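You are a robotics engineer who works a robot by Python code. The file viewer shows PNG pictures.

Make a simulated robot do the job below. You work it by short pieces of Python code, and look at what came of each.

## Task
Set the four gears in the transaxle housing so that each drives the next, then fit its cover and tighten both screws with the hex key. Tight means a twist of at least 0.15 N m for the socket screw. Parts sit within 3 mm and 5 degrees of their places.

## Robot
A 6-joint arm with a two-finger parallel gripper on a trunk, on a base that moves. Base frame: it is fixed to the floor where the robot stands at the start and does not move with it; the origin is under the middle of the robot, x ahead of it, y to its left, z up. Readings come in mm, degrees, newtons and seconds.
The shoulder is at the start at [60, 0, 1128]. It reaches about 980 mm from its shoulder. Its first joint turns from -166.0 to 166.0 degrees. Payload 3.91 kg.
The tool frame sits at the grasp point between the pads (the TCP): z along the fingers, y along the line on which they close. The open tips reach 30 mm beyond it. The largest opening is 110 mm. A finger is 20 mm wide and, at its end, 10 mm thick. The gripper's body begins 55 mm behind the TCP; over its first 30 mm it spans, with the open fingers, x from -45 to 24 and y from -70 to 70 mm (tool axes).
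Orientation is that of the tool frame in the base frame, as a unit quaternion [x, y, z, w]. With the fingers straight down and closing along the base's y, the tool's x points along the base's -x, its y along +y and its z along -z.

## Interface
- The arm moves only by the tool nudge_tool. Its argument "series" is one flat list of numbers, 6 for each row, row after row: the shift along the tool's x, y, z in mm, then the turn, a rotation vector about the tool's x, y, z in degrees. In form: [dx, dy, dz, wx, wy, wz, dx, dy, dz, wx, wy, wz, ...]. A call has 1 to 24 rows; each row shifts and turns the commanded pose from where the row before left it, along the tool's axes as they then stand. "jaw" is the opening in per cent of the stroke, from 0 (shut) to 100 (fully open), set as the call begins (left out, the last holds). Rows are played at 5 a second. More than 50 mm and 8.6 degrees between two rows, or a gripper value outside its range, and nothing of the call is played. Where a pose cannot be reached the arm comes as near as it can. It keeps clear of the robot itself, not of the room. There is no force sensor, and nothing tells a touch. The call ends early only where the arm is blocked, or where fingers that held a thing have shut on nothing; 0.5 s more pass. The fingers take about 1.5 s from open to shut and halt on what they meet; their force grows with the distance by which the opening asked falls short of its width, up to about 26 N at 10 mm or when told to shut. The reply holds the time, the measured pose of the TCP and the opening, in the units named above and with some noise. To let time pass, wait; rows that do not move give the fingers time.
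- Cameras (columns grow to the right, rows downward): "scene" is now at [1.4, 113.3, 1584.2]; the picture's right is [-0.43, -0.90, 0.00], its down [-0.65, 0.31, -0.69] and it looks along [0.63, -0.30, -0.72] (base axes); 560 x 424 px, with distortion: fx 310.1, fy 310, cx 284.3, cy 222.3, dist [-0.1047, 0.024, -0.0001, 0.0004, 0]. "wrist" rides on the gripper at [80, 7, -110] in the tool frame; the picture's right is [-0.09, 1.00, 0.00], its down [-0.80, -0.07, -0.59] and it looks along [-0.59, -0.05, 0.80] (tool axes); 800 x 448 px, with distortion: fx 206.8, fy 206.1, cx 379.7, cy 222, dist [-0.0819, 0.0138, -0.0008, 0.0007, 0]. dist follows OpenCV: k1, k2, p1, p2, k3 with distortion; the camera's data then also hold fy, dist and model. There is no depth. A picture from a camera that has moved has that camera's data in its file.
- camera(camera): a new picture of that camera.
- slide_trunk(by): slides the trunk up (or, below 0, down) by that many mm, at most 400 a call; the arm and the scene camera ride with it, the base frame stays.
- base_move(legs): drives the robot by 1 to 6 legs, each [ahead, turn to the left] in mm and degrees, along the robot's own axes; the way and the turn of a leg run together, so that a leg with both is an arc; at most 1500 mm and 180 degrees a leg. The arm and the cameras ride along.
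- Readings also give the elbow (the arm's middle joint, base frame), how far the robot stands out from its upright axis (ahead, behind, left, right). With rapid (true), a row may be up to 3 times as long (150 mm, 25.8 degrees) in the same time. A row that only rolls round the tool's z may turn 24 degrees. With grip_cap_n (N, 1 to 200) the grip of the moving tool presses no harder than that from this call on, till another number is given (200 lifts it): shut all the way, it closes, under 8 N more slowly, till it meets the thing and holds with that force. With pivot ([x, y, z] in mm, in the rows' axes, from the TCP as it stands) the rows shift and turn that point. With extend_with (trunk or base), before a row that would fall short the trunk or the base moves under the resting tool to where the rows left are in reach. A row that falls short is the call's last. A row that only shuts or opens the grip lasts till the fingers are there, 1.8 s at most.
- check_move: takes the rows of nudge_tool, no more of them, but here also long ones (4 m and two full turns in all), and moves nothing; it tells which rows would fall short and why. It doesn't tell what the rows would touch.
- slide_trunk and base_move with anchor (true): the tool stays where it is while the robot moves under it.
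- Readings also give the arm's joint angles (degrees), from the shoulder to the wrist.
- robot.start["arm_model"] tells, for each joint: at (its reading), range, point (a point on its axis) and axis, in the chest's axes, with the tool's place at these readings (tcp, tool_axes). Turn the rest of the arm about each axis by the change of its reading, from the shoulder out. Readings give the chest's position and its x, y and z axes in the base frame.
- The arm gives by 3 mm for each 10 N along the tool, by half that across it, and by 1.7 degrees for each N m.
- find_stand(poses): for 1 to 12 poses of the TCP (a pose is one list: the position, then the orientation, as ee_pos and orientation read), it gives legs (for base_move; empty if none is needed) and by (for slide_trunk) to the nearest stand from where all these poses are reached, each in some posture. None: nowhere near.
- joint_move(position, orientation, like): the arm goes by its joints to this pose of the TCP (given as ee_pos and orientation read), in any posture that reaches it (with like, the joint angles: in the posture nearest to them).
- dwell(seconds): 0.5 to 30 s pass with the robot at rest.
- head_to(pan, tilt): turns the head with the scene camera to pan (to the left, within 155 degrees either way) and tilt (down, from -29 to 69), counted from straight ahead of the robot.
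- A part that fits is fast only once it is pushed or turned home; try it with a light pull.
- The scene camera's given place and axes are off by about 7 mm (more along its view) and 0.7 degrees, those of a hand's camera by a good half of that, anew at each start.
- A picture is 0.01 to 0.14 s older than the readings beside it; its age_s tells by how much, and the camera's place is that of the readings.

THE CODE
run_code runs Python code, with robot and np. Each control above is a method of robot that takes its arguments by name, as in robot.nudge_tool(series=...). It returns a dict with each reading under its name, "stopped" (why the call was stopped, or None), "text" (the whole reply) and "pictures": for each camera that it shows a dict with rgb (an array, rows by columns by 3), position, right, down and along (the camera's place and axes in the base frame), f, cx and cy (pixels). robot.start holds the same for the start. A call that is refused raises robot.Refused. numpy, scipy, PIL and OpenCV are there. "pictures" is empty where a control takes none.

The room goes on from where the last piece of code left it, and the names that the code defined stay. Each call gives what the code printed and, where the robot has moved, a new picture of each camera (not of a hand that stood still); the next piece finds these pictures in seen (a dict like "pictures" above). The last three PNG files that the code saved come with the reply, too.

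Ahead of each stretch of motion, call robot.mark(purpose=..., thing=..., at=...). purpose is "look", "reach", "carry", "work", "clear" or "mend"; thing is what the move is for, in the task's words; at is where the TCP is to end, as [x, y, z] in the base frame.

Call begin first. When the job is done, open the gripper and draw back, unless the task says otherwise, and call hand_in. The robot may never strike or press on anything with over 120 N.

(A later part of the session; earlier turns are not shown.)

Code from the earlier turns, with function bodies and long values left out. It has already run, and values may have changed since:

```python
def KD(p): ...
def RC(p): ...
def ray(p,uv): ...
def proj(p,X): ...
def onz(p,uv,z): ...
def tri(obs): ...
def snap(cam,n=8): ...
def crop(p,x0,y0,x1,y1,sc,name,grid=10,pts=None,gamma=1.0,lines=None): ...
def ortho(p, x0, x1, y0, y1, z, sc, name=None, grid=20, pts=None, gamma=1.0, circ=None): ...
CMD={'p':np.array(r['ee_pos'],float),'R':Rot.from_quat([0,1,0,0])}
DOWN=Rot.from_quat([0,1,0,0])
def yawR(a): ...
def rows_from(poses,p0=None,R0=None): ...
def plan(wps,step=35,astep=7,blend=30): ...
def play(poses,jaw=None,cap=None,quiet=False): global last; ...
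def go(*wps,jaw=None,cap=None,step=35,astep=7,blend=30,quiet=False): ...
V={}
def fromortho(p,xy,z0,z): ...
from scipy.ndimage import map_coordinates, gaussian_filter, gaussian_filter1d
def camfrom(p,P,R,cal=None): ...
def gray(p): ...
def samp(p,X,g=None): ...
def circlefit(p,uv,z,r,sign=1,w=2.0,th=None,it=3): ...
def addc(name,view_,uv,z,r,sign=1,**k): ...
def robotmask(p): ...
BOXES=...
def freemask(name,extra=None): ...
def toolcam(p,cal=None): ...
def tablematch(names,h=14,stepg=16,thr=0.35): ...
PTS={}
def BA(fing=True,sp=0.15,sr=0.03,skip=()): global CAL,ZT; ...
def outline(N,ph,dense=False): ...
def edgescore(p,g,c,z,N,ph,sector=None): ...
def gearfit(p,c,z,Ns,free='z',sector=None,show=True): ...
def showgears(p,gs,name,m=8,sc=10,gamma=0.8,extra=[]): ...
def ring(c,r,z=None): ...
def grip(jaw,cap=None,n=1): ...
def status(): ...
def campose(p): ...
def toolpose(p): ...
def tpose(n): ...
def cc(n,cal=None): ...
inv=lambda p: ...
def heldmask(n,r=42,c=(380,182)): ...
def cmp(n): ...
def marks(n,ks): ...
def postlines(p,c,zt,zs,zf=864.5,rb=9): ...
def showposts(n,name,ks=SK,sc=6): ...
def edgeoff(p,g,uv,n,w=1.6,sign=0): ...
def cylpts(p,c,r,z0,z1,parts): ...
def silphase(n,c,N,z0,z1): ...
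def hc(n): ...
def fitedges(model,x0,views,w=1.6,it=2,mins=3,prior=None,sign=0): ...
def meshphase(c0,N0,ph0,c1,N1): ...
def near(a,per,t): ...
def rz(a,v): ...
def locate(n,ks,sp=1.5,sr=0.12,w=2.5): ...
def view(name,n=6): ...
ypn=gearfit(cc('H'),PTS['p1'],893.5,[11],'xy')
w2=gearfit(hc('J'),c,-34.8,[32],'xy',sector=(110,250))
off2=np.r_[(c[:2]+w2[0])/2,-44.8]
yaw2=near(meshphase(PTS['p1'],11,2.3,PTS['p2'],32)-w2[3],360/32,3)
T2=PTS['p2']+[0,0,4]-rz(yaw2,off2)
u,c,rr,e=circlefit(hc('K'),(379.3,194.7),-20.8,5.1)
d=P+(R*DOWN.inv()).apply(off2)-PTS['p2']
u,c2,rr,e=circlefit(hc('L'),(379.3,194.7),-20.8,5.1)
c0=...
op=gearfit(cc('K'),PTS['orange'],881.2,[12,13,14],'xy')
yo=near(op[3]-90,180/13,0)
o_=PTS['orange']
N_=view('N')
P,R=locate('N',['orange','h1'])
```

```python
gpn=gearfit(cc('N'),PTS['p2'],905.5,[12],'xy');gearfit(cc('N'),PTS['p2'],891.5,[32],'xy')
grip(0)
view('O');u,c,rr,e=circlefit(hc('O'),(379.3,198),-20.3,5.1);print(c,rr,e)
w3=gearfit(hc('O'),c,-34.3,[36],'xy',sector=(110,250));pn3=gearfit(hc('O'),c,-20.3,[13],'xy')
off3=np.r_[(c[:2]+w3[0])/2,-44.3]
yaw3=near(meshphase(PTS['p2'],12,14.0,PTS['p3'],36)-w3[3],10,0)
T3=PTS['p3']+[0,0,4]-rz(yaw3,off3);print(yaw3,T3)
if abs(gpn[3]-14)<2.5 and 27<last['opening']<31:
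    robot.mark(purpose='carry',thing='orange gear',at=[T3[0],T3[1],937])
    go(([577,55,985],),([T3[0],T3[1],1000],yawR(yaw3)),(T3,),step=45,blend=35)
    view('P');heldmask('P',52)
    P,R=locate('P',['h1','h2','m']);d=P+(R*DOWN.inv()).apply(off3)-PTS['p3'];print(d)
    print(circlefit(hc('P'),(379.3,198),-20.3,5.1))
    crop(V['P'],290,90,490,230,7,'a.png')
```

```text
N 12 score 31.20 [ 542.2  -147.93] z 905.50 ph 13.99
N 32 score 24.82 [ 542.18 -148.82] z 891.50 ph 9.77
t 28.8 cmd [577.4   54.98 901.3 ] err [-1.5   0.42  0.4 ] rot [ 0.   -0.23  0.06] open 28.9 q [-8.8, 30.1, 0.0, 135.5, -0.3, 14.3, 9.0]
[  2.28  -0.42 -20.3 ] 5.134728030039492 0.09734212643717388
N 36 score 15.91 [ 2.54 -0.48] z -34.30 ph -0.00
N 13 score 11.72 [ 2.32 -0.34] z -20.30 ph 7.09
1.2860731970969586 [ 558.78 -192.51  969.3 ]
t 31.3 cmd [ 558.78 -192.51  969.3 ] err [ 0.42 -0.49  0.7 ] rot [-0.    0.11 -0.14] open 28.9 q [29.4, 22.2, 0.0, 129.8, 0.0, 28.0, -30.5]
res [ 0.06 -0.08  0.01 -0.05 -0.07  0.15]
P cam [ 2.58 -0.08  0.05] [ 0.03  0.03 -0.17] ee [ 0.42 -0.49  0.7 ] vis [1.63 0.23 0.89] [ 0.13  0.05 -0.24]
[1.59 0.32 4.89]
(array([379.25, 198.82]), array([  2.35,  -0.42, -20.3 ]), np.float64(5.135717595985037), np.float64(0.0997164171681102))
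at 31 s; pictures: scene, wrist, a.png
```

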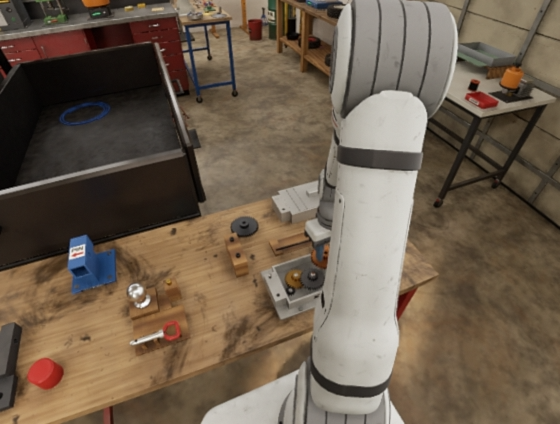

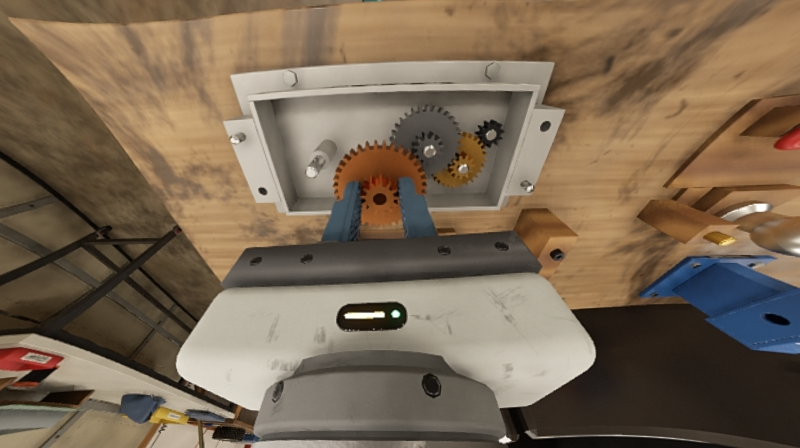

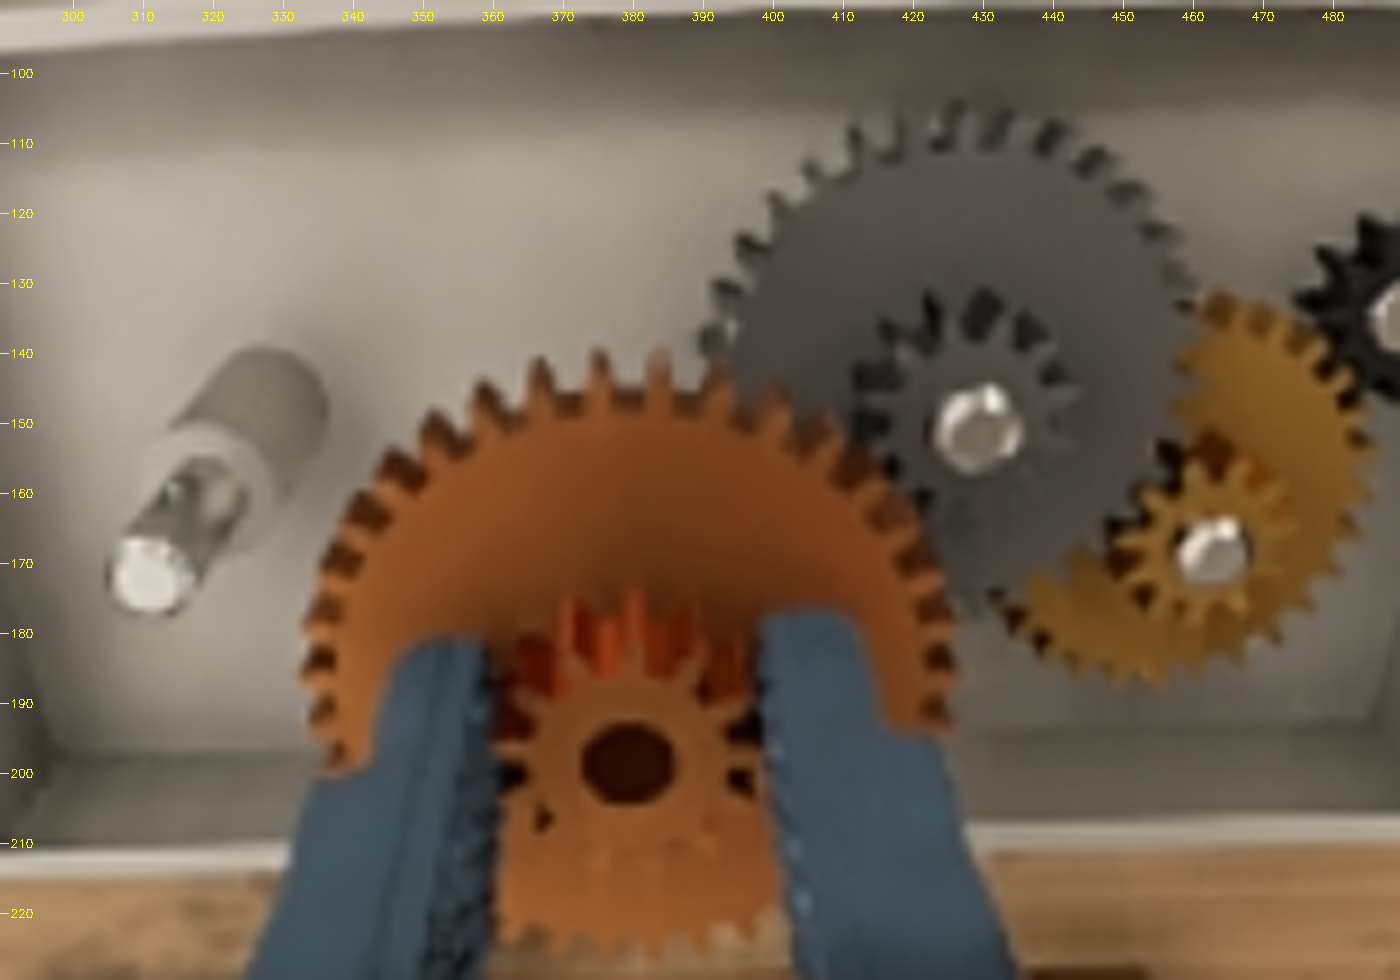

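```python
c0=CMD['p']-[d[0],d[1],0]
play([(c0+[0,0,-z],CMD['R']) for z in (1.2,3,6,9,12)])
view('Q');heldmask('Q',52)
P,R=locate('Q',['h1','h2','m']);d=P+(R*DOWN.inv()).apply(off3)-PTS['p3'];print(d)
u,c2,rr,e=circlefit(hc('Q'),(379.3,198),-20.3,5.1);print(c2,rr,e)
if d[2]<-5.5 and np.linalg.norm(c2-c)<0.6:
    c0=CMD['p'].copy()
    play([(c0+[0,0,-z],CMD['R']) for z in (4,8,11,14,17,19,20.5)])
    view('R');heldmask('R',52)
    P,R=locate('R',['h1','h2','m']);print(P+(R*DOWN.inv()).apply(off3))
    gearfit(hc('R'),c,-34.3,[36],'xy',sector=(110,250))
    crop(V['R'],290,110,490,240,7,'a.png')
```

```text
t 32.6 cmd [ 557.19 -192.83  957.3 ] err [ 2.11 -1.27 -1.8 ] rot [ 0.11  0.   -0.14] open 28.9 q [29.7, 23.6, 0.0, 130.4, 0.5, 25.8, -31.2]
res [ 0.1  -0.13  0.01 -0.06 -0.11  0.28]
Q cam [ 1.27  0.74 -0.26] [ 0.21 -0.12 -0.13] ee [ 2.11 -1.27 -1.8 ] vis [ 1.37 -0.31  1.  ] [ 0.33 -0.09 -0.22]
[-0.15 -0.38 -6.99]
[  2.28  -0.38 -20.3 ] 5.156045611571415 0.055930789666796876
t 34.4 cmd [ 557.19 -192.83  936.8 ] err [ 1.91 -1.27  0.7 ] rot [ 0.12 -0.34 -0.14] open 28.9 q [29.7, 26.5, 0.0, 130.7, 0.7, 22.6, -31.5]
res [ 0.04 -0.05  0.01 -0.02 -0.06  0.07]
R cam [0.7  0.81 0.8 ] [ 0.14 -0.3  -0.26] ee [ 1.91 -1.27  0.7 ] vis [ 1.51 -0.08  0.77] [ 0.2  -0.33 -0.2 ]
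[ 561.37 -193.15  893.29]
N 36 score 9.88 [ 2.51 -0.68] z -34.30 ph 0.23
at 34 s; pictures: scene, wrist, a.png
```

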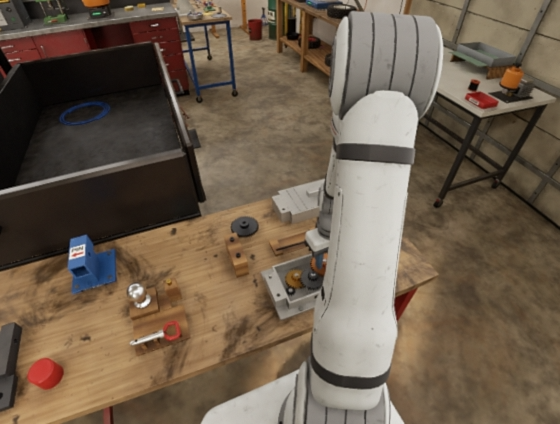

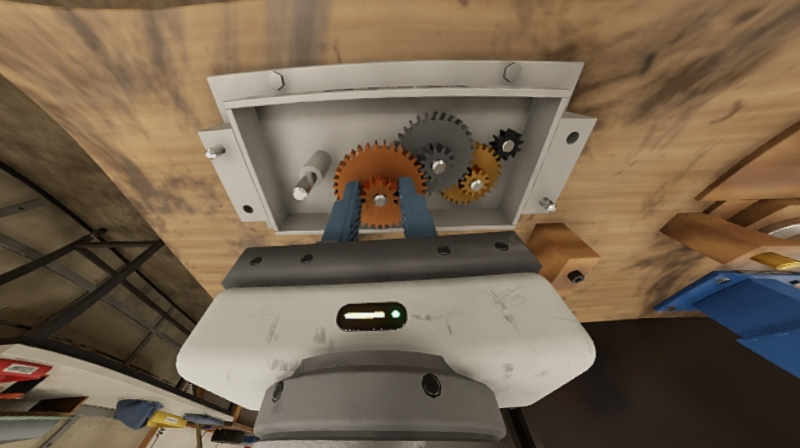

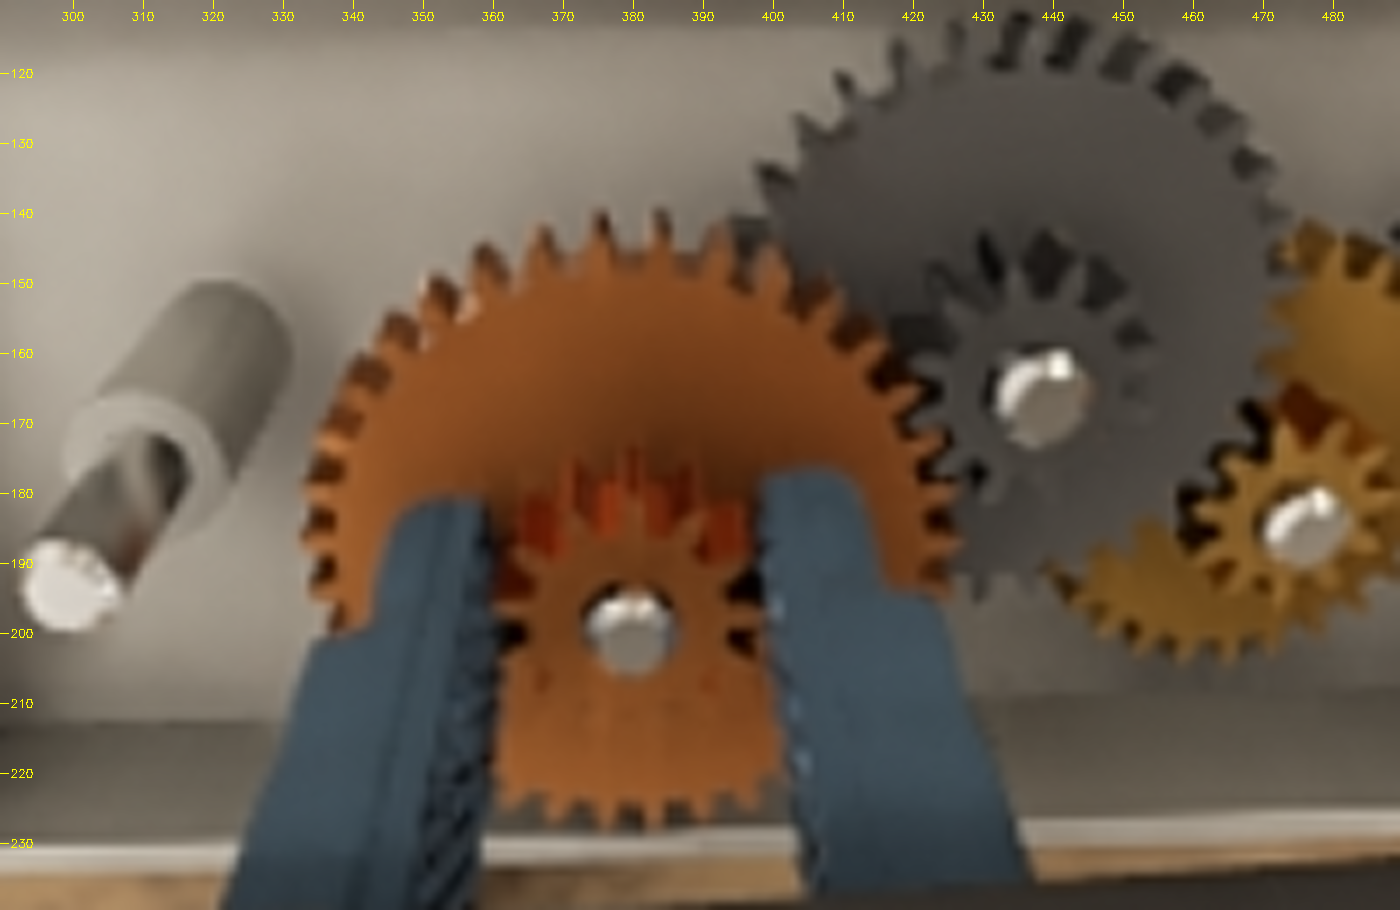

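```python
robot.mark(purpose='clear',thing='orange gear',at=[558,-193,985])
grip(42)
robot.mark(purpose='reach',thing='large grey gear',at=[816,-54,902])
go(([560,-192,990],),([800,-62,975],),([816,-54,955],),step=45,blend=35)
view('S');BOXES.pop('orange')
crop(V['S'],310,110,450,220,9,'a.png')
```

```text
t 35.2 cmd [ 557.19 -192.83  936.8 ] err [-0.99 -1.17  0.1 ] rot [ 0.12 -0.34 -0.14] open 46.0 q [29.9, 26.6, 0.0, 130.8, 0.6, 22.4, -31.6]
t 37.6 cmd [816. -54. 955.] err [-1.3  0.8 -1.1] rot [-0.11 -0.   -0.14] open 46.0 q [5.1, 44.3, 0.0, 89.4, -0.2, 46.3, -6.1]
at 38 s; pictures: scene, wrist, a.png
```

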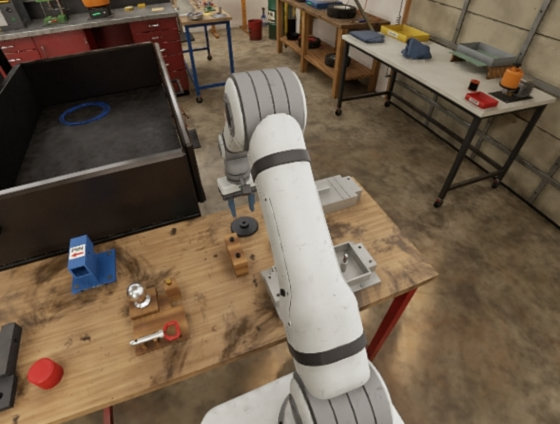

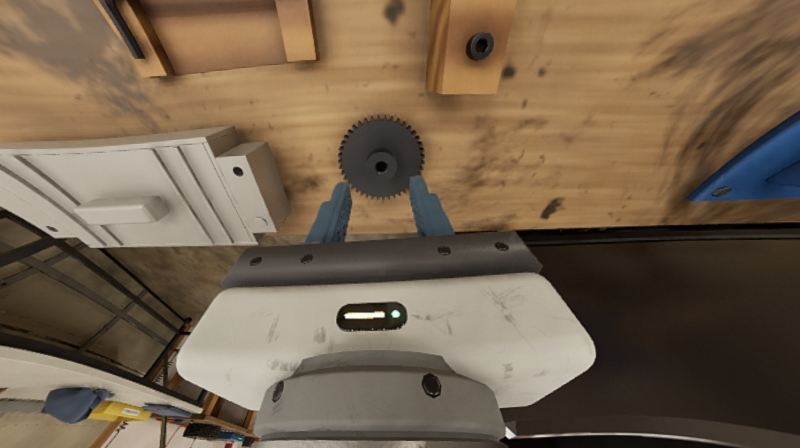

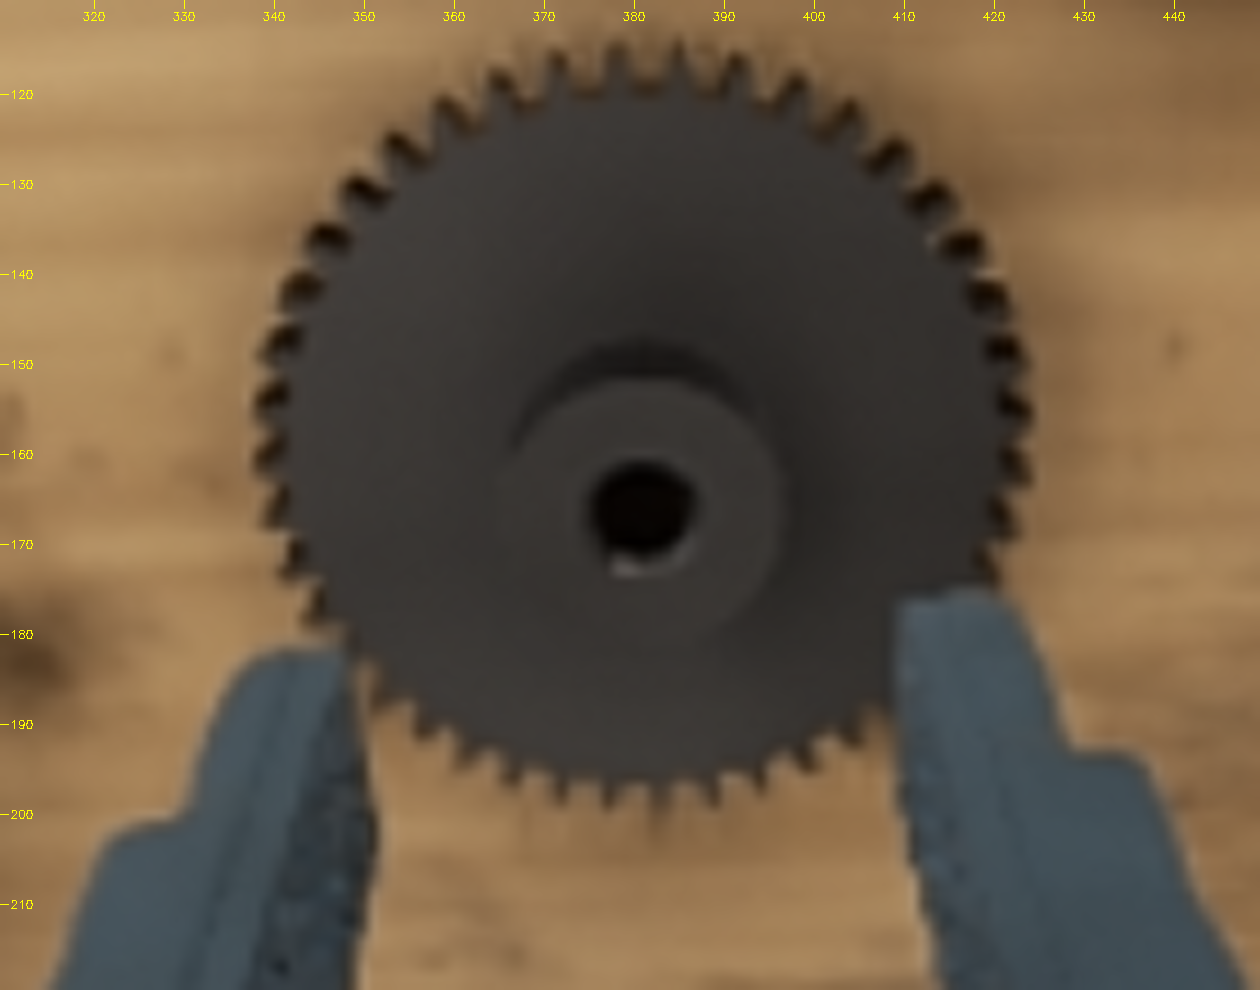

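```python
p=cc('S');u,c,rr,e=circlefit(p,(381,166.3),881.2,5.5);print(c,rr,e)
u2,ch,rh,e=circlefit(p,(381,166.5),881.2,15.5,sign=-1,th=np.arange(70,290,5));print(ch,rh,e)
def harm(p,c,z,r,Ns,sector=(0,360)):
    t=np.radians(np.arange(*sector,0.5)); I=samp(p,np.c_[c[0]+r*np.cos(t),c[1]+r*np.sin(t),z+0*t]); I=I-gaussian_filter1d(I,12,mode='nearest')
    return [(N,round(abs((I*np.exp(1j*N*t)).mean()),2),round(np.degrees(np.angle((I*np.exp(1j*N*t)).mean()))/N%(360/N),2)) for N in Ns]
def blueness(p): 
    im=np.asarray(p['rgb'],np.float32); a=200*(im[...,2]+3)/(im[...,0]+8); return dict(p,rgb=np.stack([a]*3,-1))
bw=gearfit(blueness(p),ch,867.3,[41,42,43],'xy'); showgears(p,[bw],'b.png',extra=[ring(ch,rh)],gamma=0.6)
PTS['big']=np.r_[ch[:2],881.2];b_=PTS['big']
if np.linalg.norm(bw[0]-ch[:2])<1.5:
    go(([b_[0]+0.5,b_[1]-0.5,902],),step=22)
    view('T');crop(V['T'],310,120,450,240,9,'a.png',gamma=0.7)
```

```text
[812.21 -52.15 881.2 ] 5.338126452475559 0.05421907894426736
[813.37 -52.42 881.2 ] 15.053097764911065 0.19682023965503603
N 41 score 9.19 [812.36 -52.29] z 867.30 ph 4.15
N 42 score 9.29 [813.63 -52.08] z 867.30 ph -0.02
N 43 score 5.51 [812.09 -51.4 ] z 867.30 ph 0.16
t 38.9 cmd [813.87 -52.92 902.  ] err [-0.87  0.52  0.3 ] rot [-0.11 -0.12 -0.14] open 46.0 q [5.1, 48.9, 0.0, 90.1, -0.1, 40.9, -6.1]
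at 39 s; pictures: scene, wrist, b.png, a.png
```

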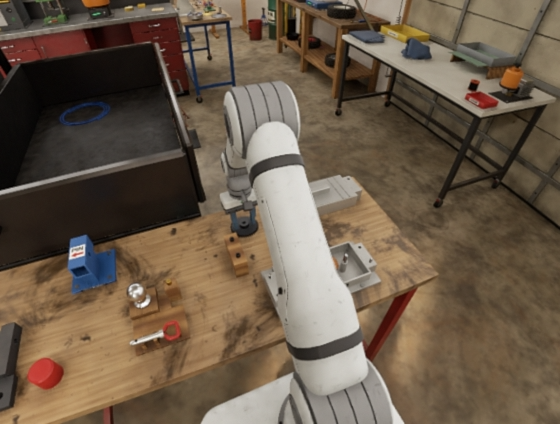

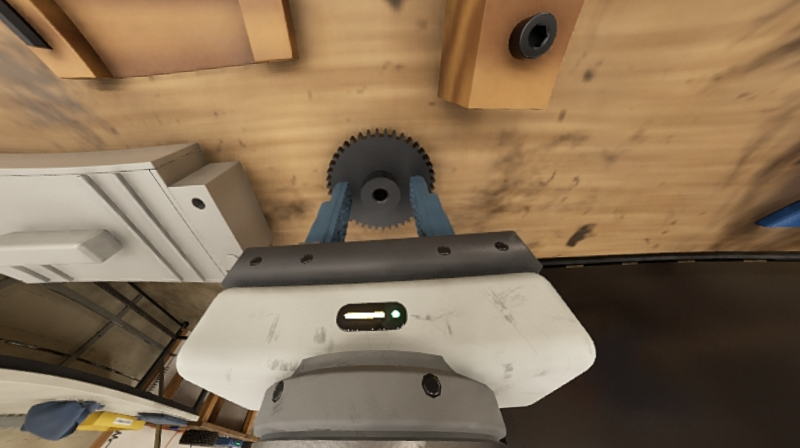

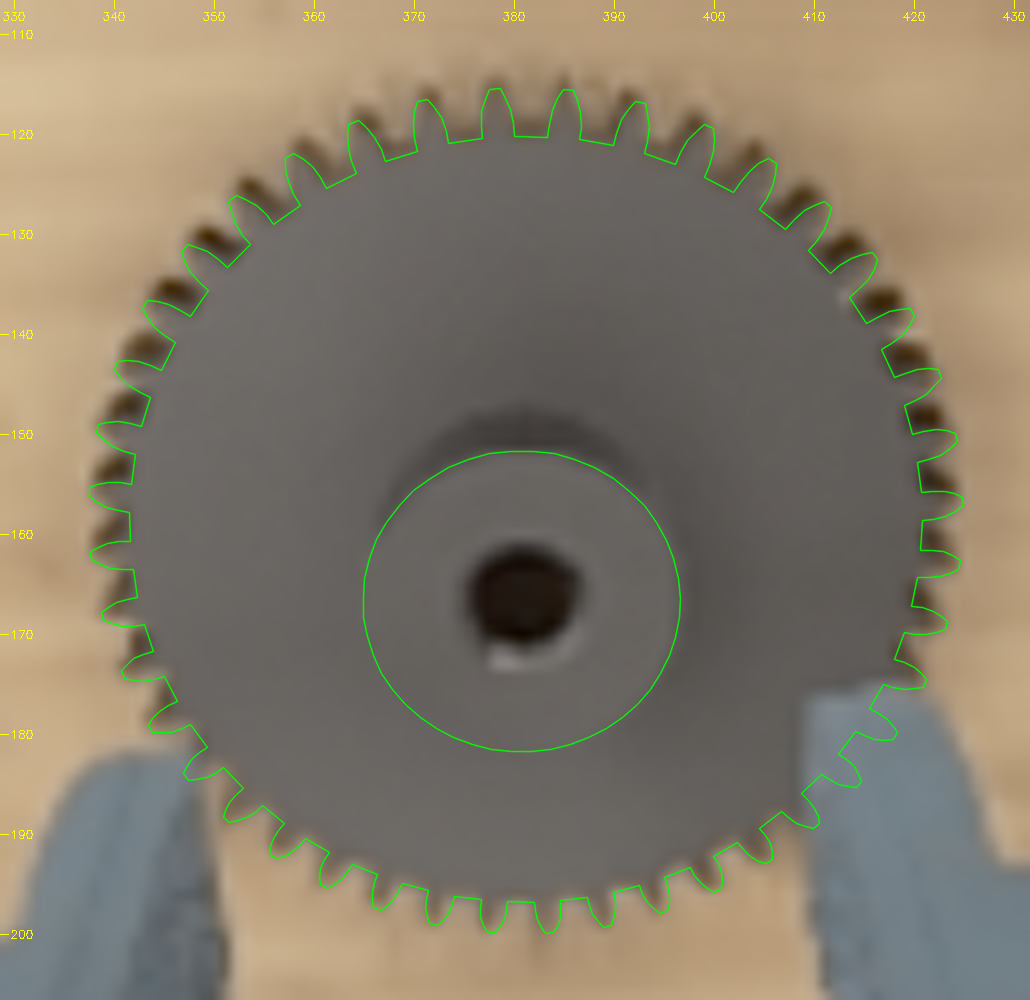

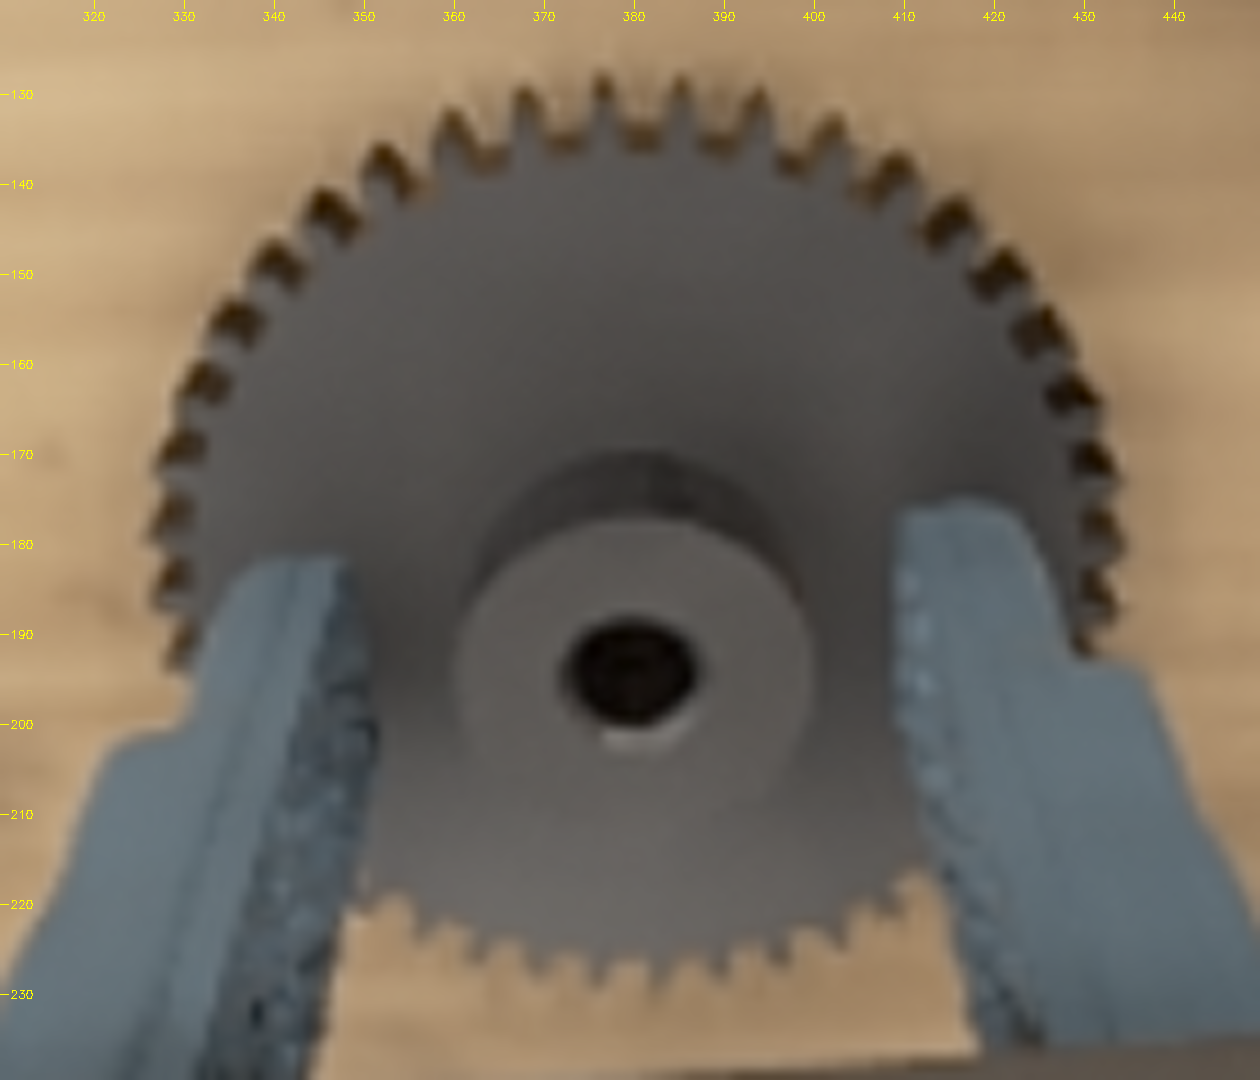

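```python
grip(0)
view('U');zt=881.2-(tpose('U')[0][2]+tpose('T')[0][2])/2;print(zt)
def big_in_hand(n,sector=(110,250)):
    u,c,rr,e=circlefit(hc(n),(380,195),zt,15,sign=-1,th=np.arange(125,236,5))
    w=gearfit(hc(n),c,zt-14,[42],'xy',sector=sector); print(c,rr,e); return c,w
c,w4=big_in_hand('U'); w4b=gearfit(blueness(hc('U')),c,zt-14,[42],'xy',sector=(110,250))
hole4=circlefit(hc('U'),(380,194.5),zt,5.3)[1];print(hole4)
showgears(hc('U'),[w4],'b.png',gamma=0.6,extra=[ring(np.r_[w4[0],zt],15),ring(np.r_[w4[0],zt],6.3)])
off4=np.r_[w4[0],zt-24]
yaw4=near(meshphase(PTS['p3'],13,8.3,PTS['p4'],42)-w4[3],360/42,0)
T4=PTS['p4']+[0,0,4]-rz(yaw4,off4);print(yaw4,T4)
if 28<last['opening']<32:
    robot.mark(purpose='carry',thing='large grey gear',at=[T4[0],T4[1],950])
    go(([814,-54,990],),([T4[0],T4[1],1012],yawR(yaw4)),(T4,),step=45,blend=35)
    view('W');heldmask('W',60)
    P,R=locate('W',['h1','h2','m']);d=P+(R*DOWN.inv()).apply(off4)-PTS['p4'];print(d)
    print(circlefit(hc('W'),(380,194.5),zt,5.3)[1]);big_in_hand('W')
    gearfit(cc('W'),PTS['p3'],917.5,[13],'xy')
    crop(V['W'],290,100,490,240,7,'a.png')
```

```text
t 39.8 cmd [813.87 -52.92 902.  ] err [-0.87 -0.68  0.  ] rot [-0.11 -0.   -0.14] open 28.2 q [5.1, 48.9, 0.0, 90.2, -0.2, 40.8, -6.1]
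-21.102619761040273
N 42 score 5.16 [ 0.68 -0.37] z -35.10 ph 3.74
[  0.99  -0.29 -21.1 ] 15.68578161328381 0.0803956549973659
N 42 score 25.57 [ 0.3  -0.15] z -35.10 ph 3.67
[ -0.65  -0.5  -21.1 ]
3.8010298860683474 [ 544.5  -245.47  982.1 ]
t 42.6 cmd [ 544.5  -245.47  982.1 ] err [-1.8  -2.13 -0.4 ] rot [-0.11 -0.12 -0.02] open 28.2 q [37.1, 21.9, 0.0, 127.0, -0.1, 30.8, -40.7]
res [-0.02 -0.05 -0.01 -0.04  0.03  0.1 ]
W cam [-1.66 -0.67 -0.7 ] [-0.08 -0.07 -0.07] ee [-1.8  -2.13 -0.4 ] vis [-0.54 -0.9  -0.55] [-0.04 -0.12 -0.17]
[-0.44 -0.94  3.45]
[ -0.59  -0.24 -21.1 ]
N 42 score 5.03 [ 0.71 -0.39] z -35.10 ph 3.75
[ -0.16  -0.01 -21.1 ] 14.633399700994355 0.05395822506656778
N 13 score 2.60 [ 560.35 -194.04] z 917.50 ph 5.60
at 43 s; pictures: scene, wrist, b.png, a.png
```

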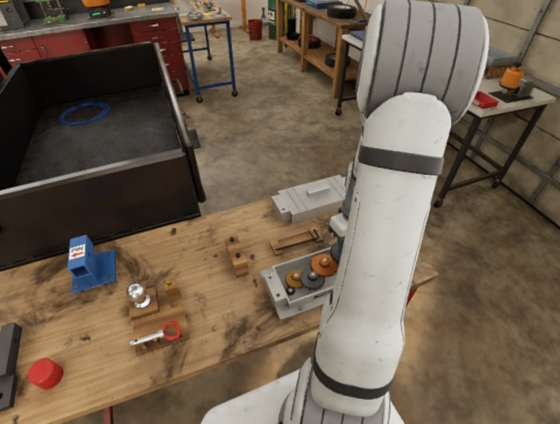

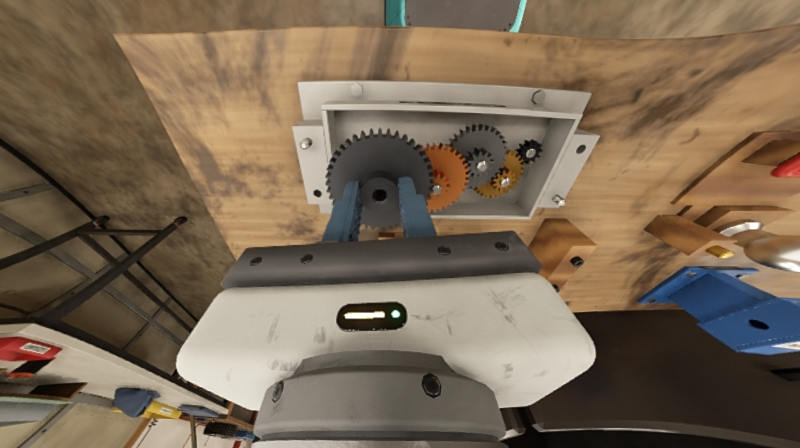

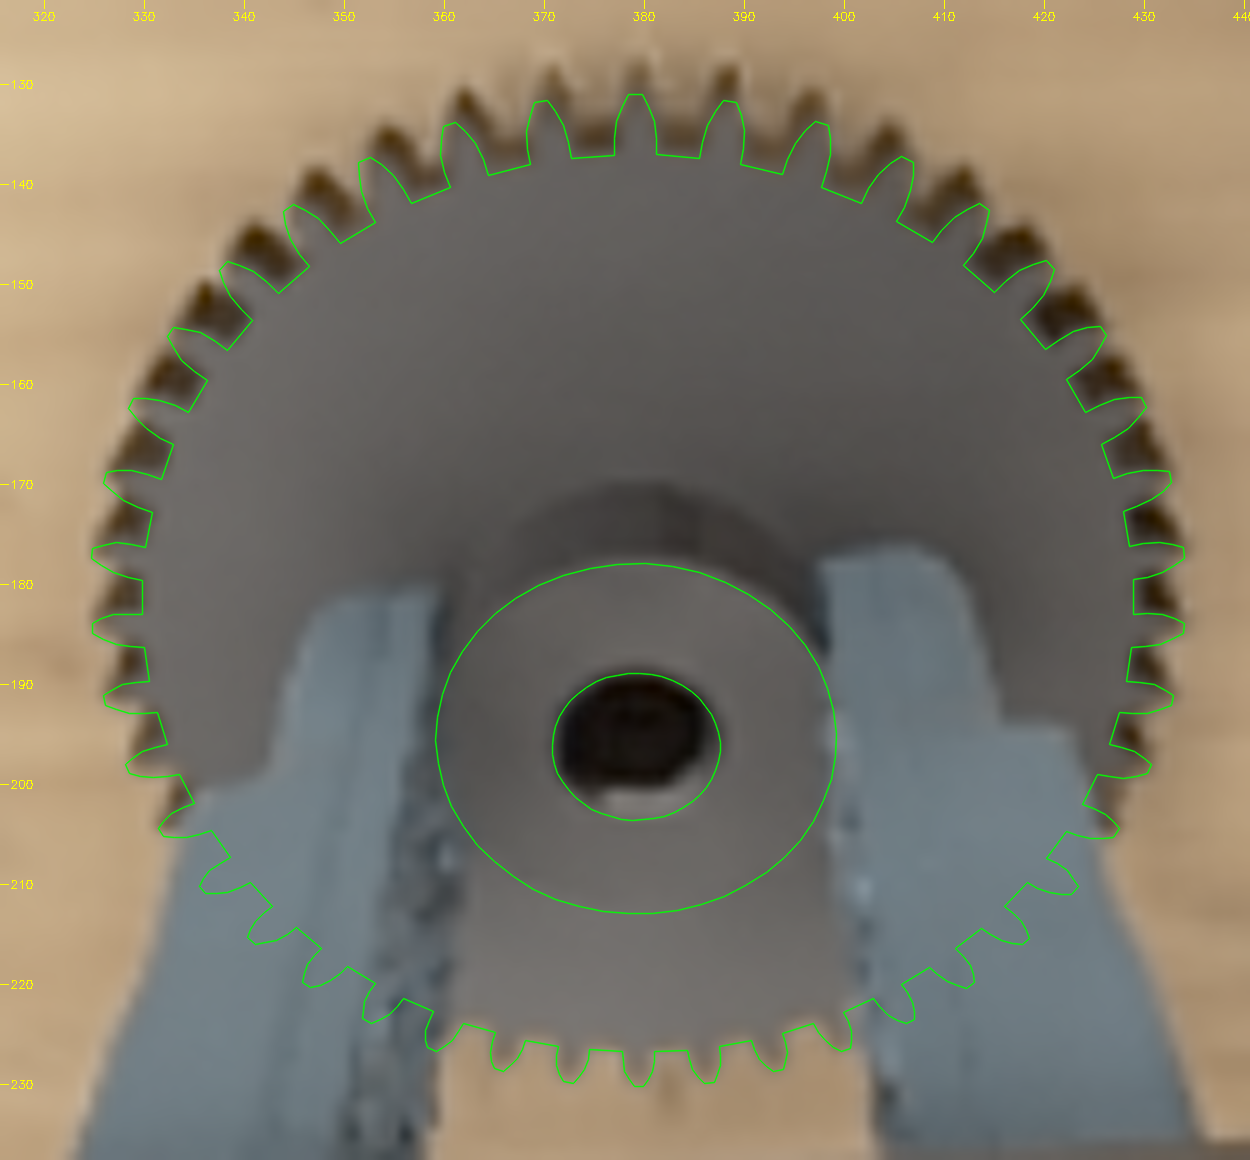

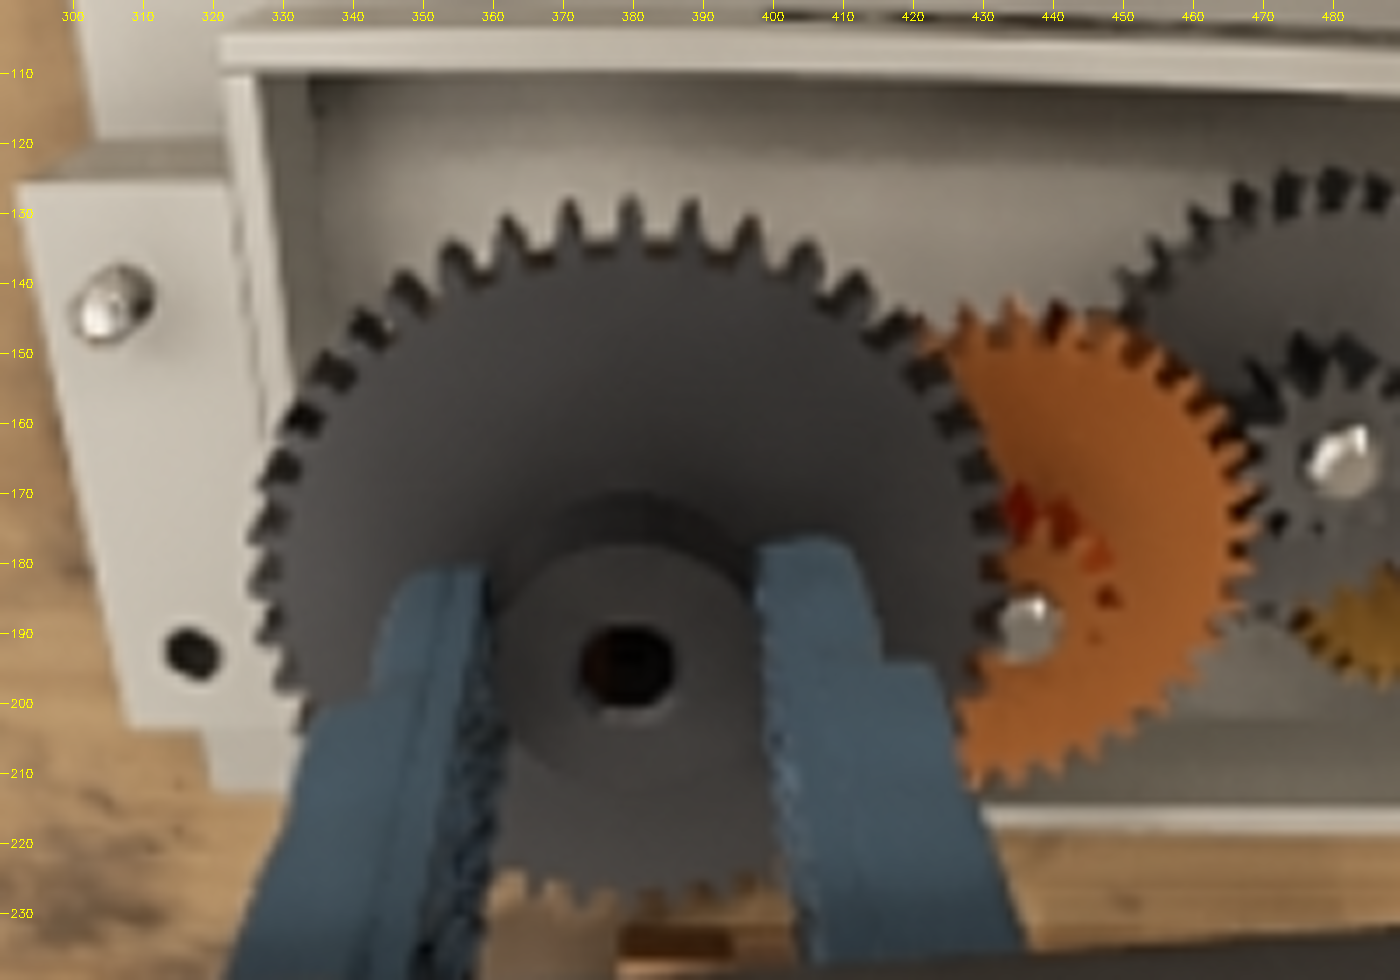

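```python
gearfit(cc('W'),PTS['p3'],903.5,[36],'xy',sector=(10,180))
off4=np.array([0.3,-0.25,zt-24]);d=P+(R*DOWN.inv()).apply(off4)-PTS['p4'];print(d)
c0=CMD['p']-[d[0],d[1],0]
play([(c0+[0,0,-z],CMD['R']) for z in (1.0,2.8,5.5,8.5,11.5)])
view('X');heldmask('X',60)
P,R=locate('X',['h1','h2','m']);d=P+(R*DOWN.inv()).apply(off4)-PTS['p4'];print(d)
c2=circlefit(hc('X'),(380,194.5),zt,5.3)[1];print(c2)
if d[2]<-5.5 and np.linalg.norm(c2-hole4)<0.7:
    c0=CMD['p'].copy()
    play([(c0+[0,0,-z],CMD['R']) for z in (4,8,11,14,17,19.5,21.2)])
    view('Y');heldmask('Y',60)
    P,R=locate('Y',['h1','h2','m']);print(P+(R*DOWN.inv()).apply(off4))
    big_in_hand('Y')
    crop(V['Y'],300,110,560,240,6,'a.png')
```

```text
N 36 score 11.79 [ 560.76 -193.5 ] z 903.50 ph 1.09
[-0.83 -0.84  3.45]
t 43.8 cmd [ 545.33 -244.63  970.6 ] err [-0.33 -0.27 -1.  ] rot [-0.11 -0.12 -0.25] open 28.2 q [36.9, 23.5, 0.0, 127.1, -0.1, 29.2, -40.5]
res [ 0.02 -0.09 -0.01 -0.   -0.01  0.12]
X cam [-0.55 -1.14 -0.98] [ 0.   -0.09 -0.19] ee [-0.33 -0.27 -1.  ] vis [-0.29 -1.14  1.  ] [-0.04 -0.14 -0.18]
[ 0.25 -0.23 -6.5 ]
[ -0.42  -0.29 -21.1 ]
t 45.5 cmd [ 545.33 -244.63  949.4 ] err [-0.83 -1.37  0.2 ] rot [-0.23 -0.12 -0.25] open 28.2 q [36.8, 26.2, 0.0, 127.4, -0.2, 26.1, -40.3]
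res [ 0.05 -0.01  0.01 -0.   -0.06  0.01]
Y cam [ 0.13 -1.44  0.99] [-0.11 -0.13 -0.25] ee [-0.83 -1.37  0.2 ] vis [-0.27 -0.96  0.73] [-0.14 -0.13 -0.21]
[ 545.47 -245.93  905.04]
N 42 score 7.27 [ 0.43 -0.72] z -35.10 ph 3.73
[ -0.63   0.28 -21.1 ] 14.122149741327569 0.11060423654703477
at 46 s; pictures: scene, wrist, a.png
```

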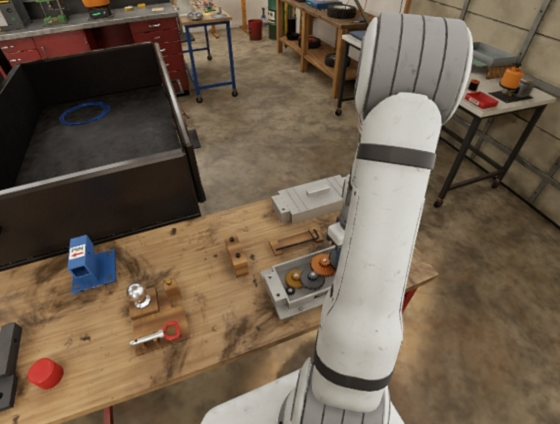

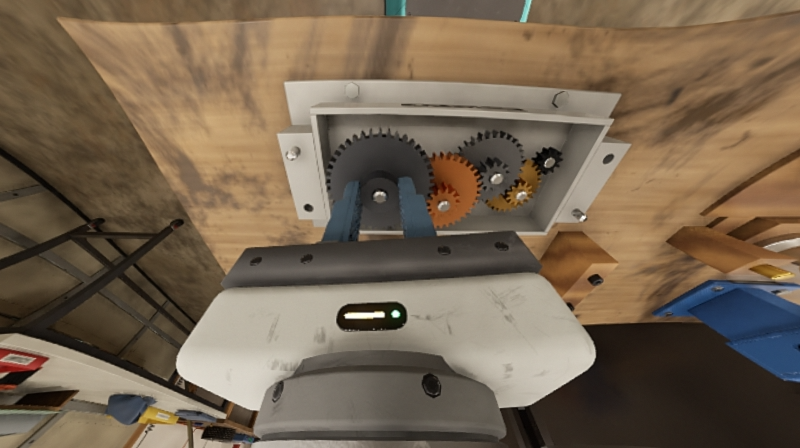

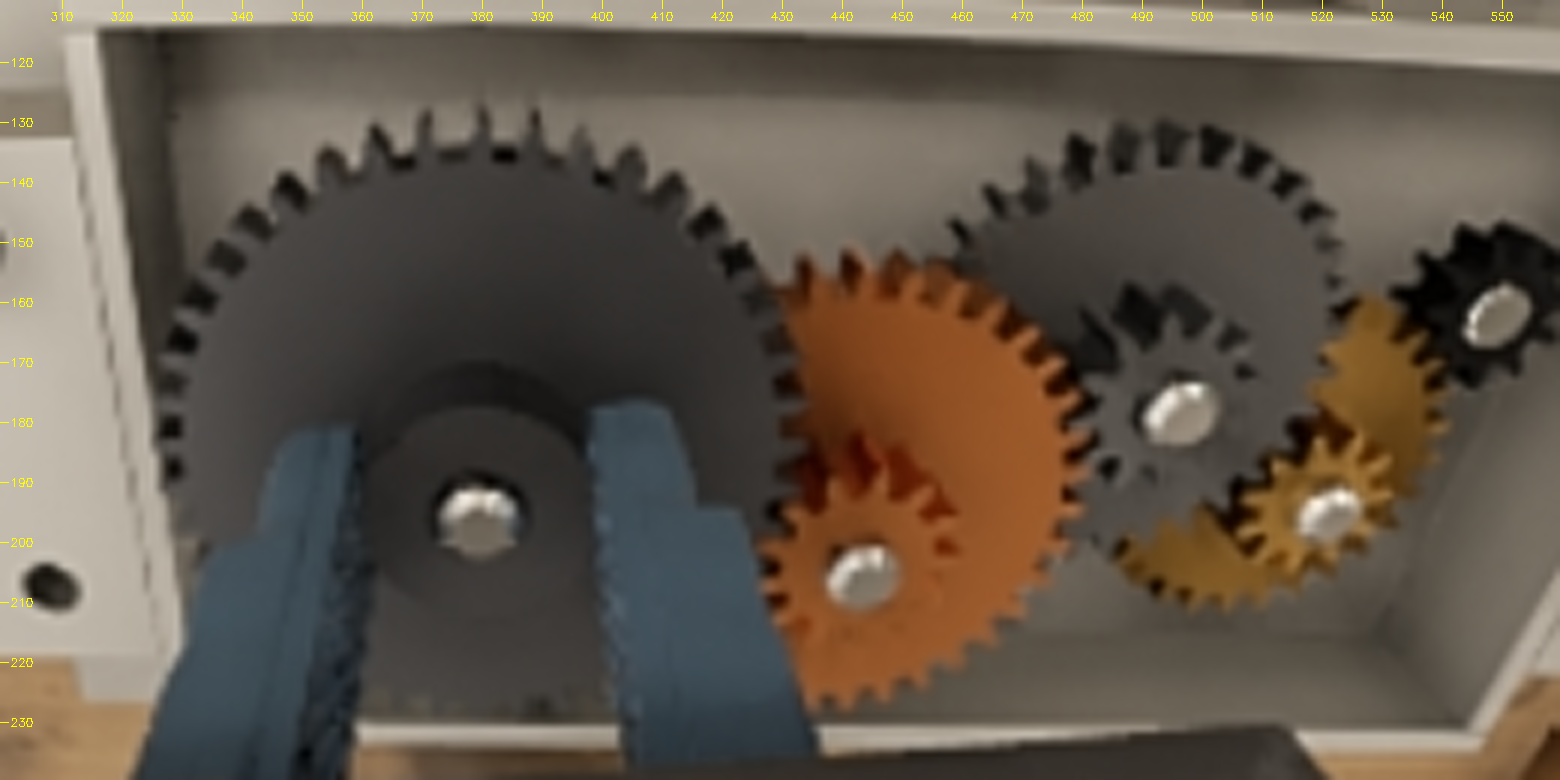

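```python
crop(V['S'],0,110,300,260,5,'a.png',grid=20);crop(V['T'],0,130,300,300,5,'b.png',grid=20);crop(V['E'],50,160,300,300,6,'c.png',grid=20)
```

```text
at 46 s; pictures: a.png, b.png, c.png
```

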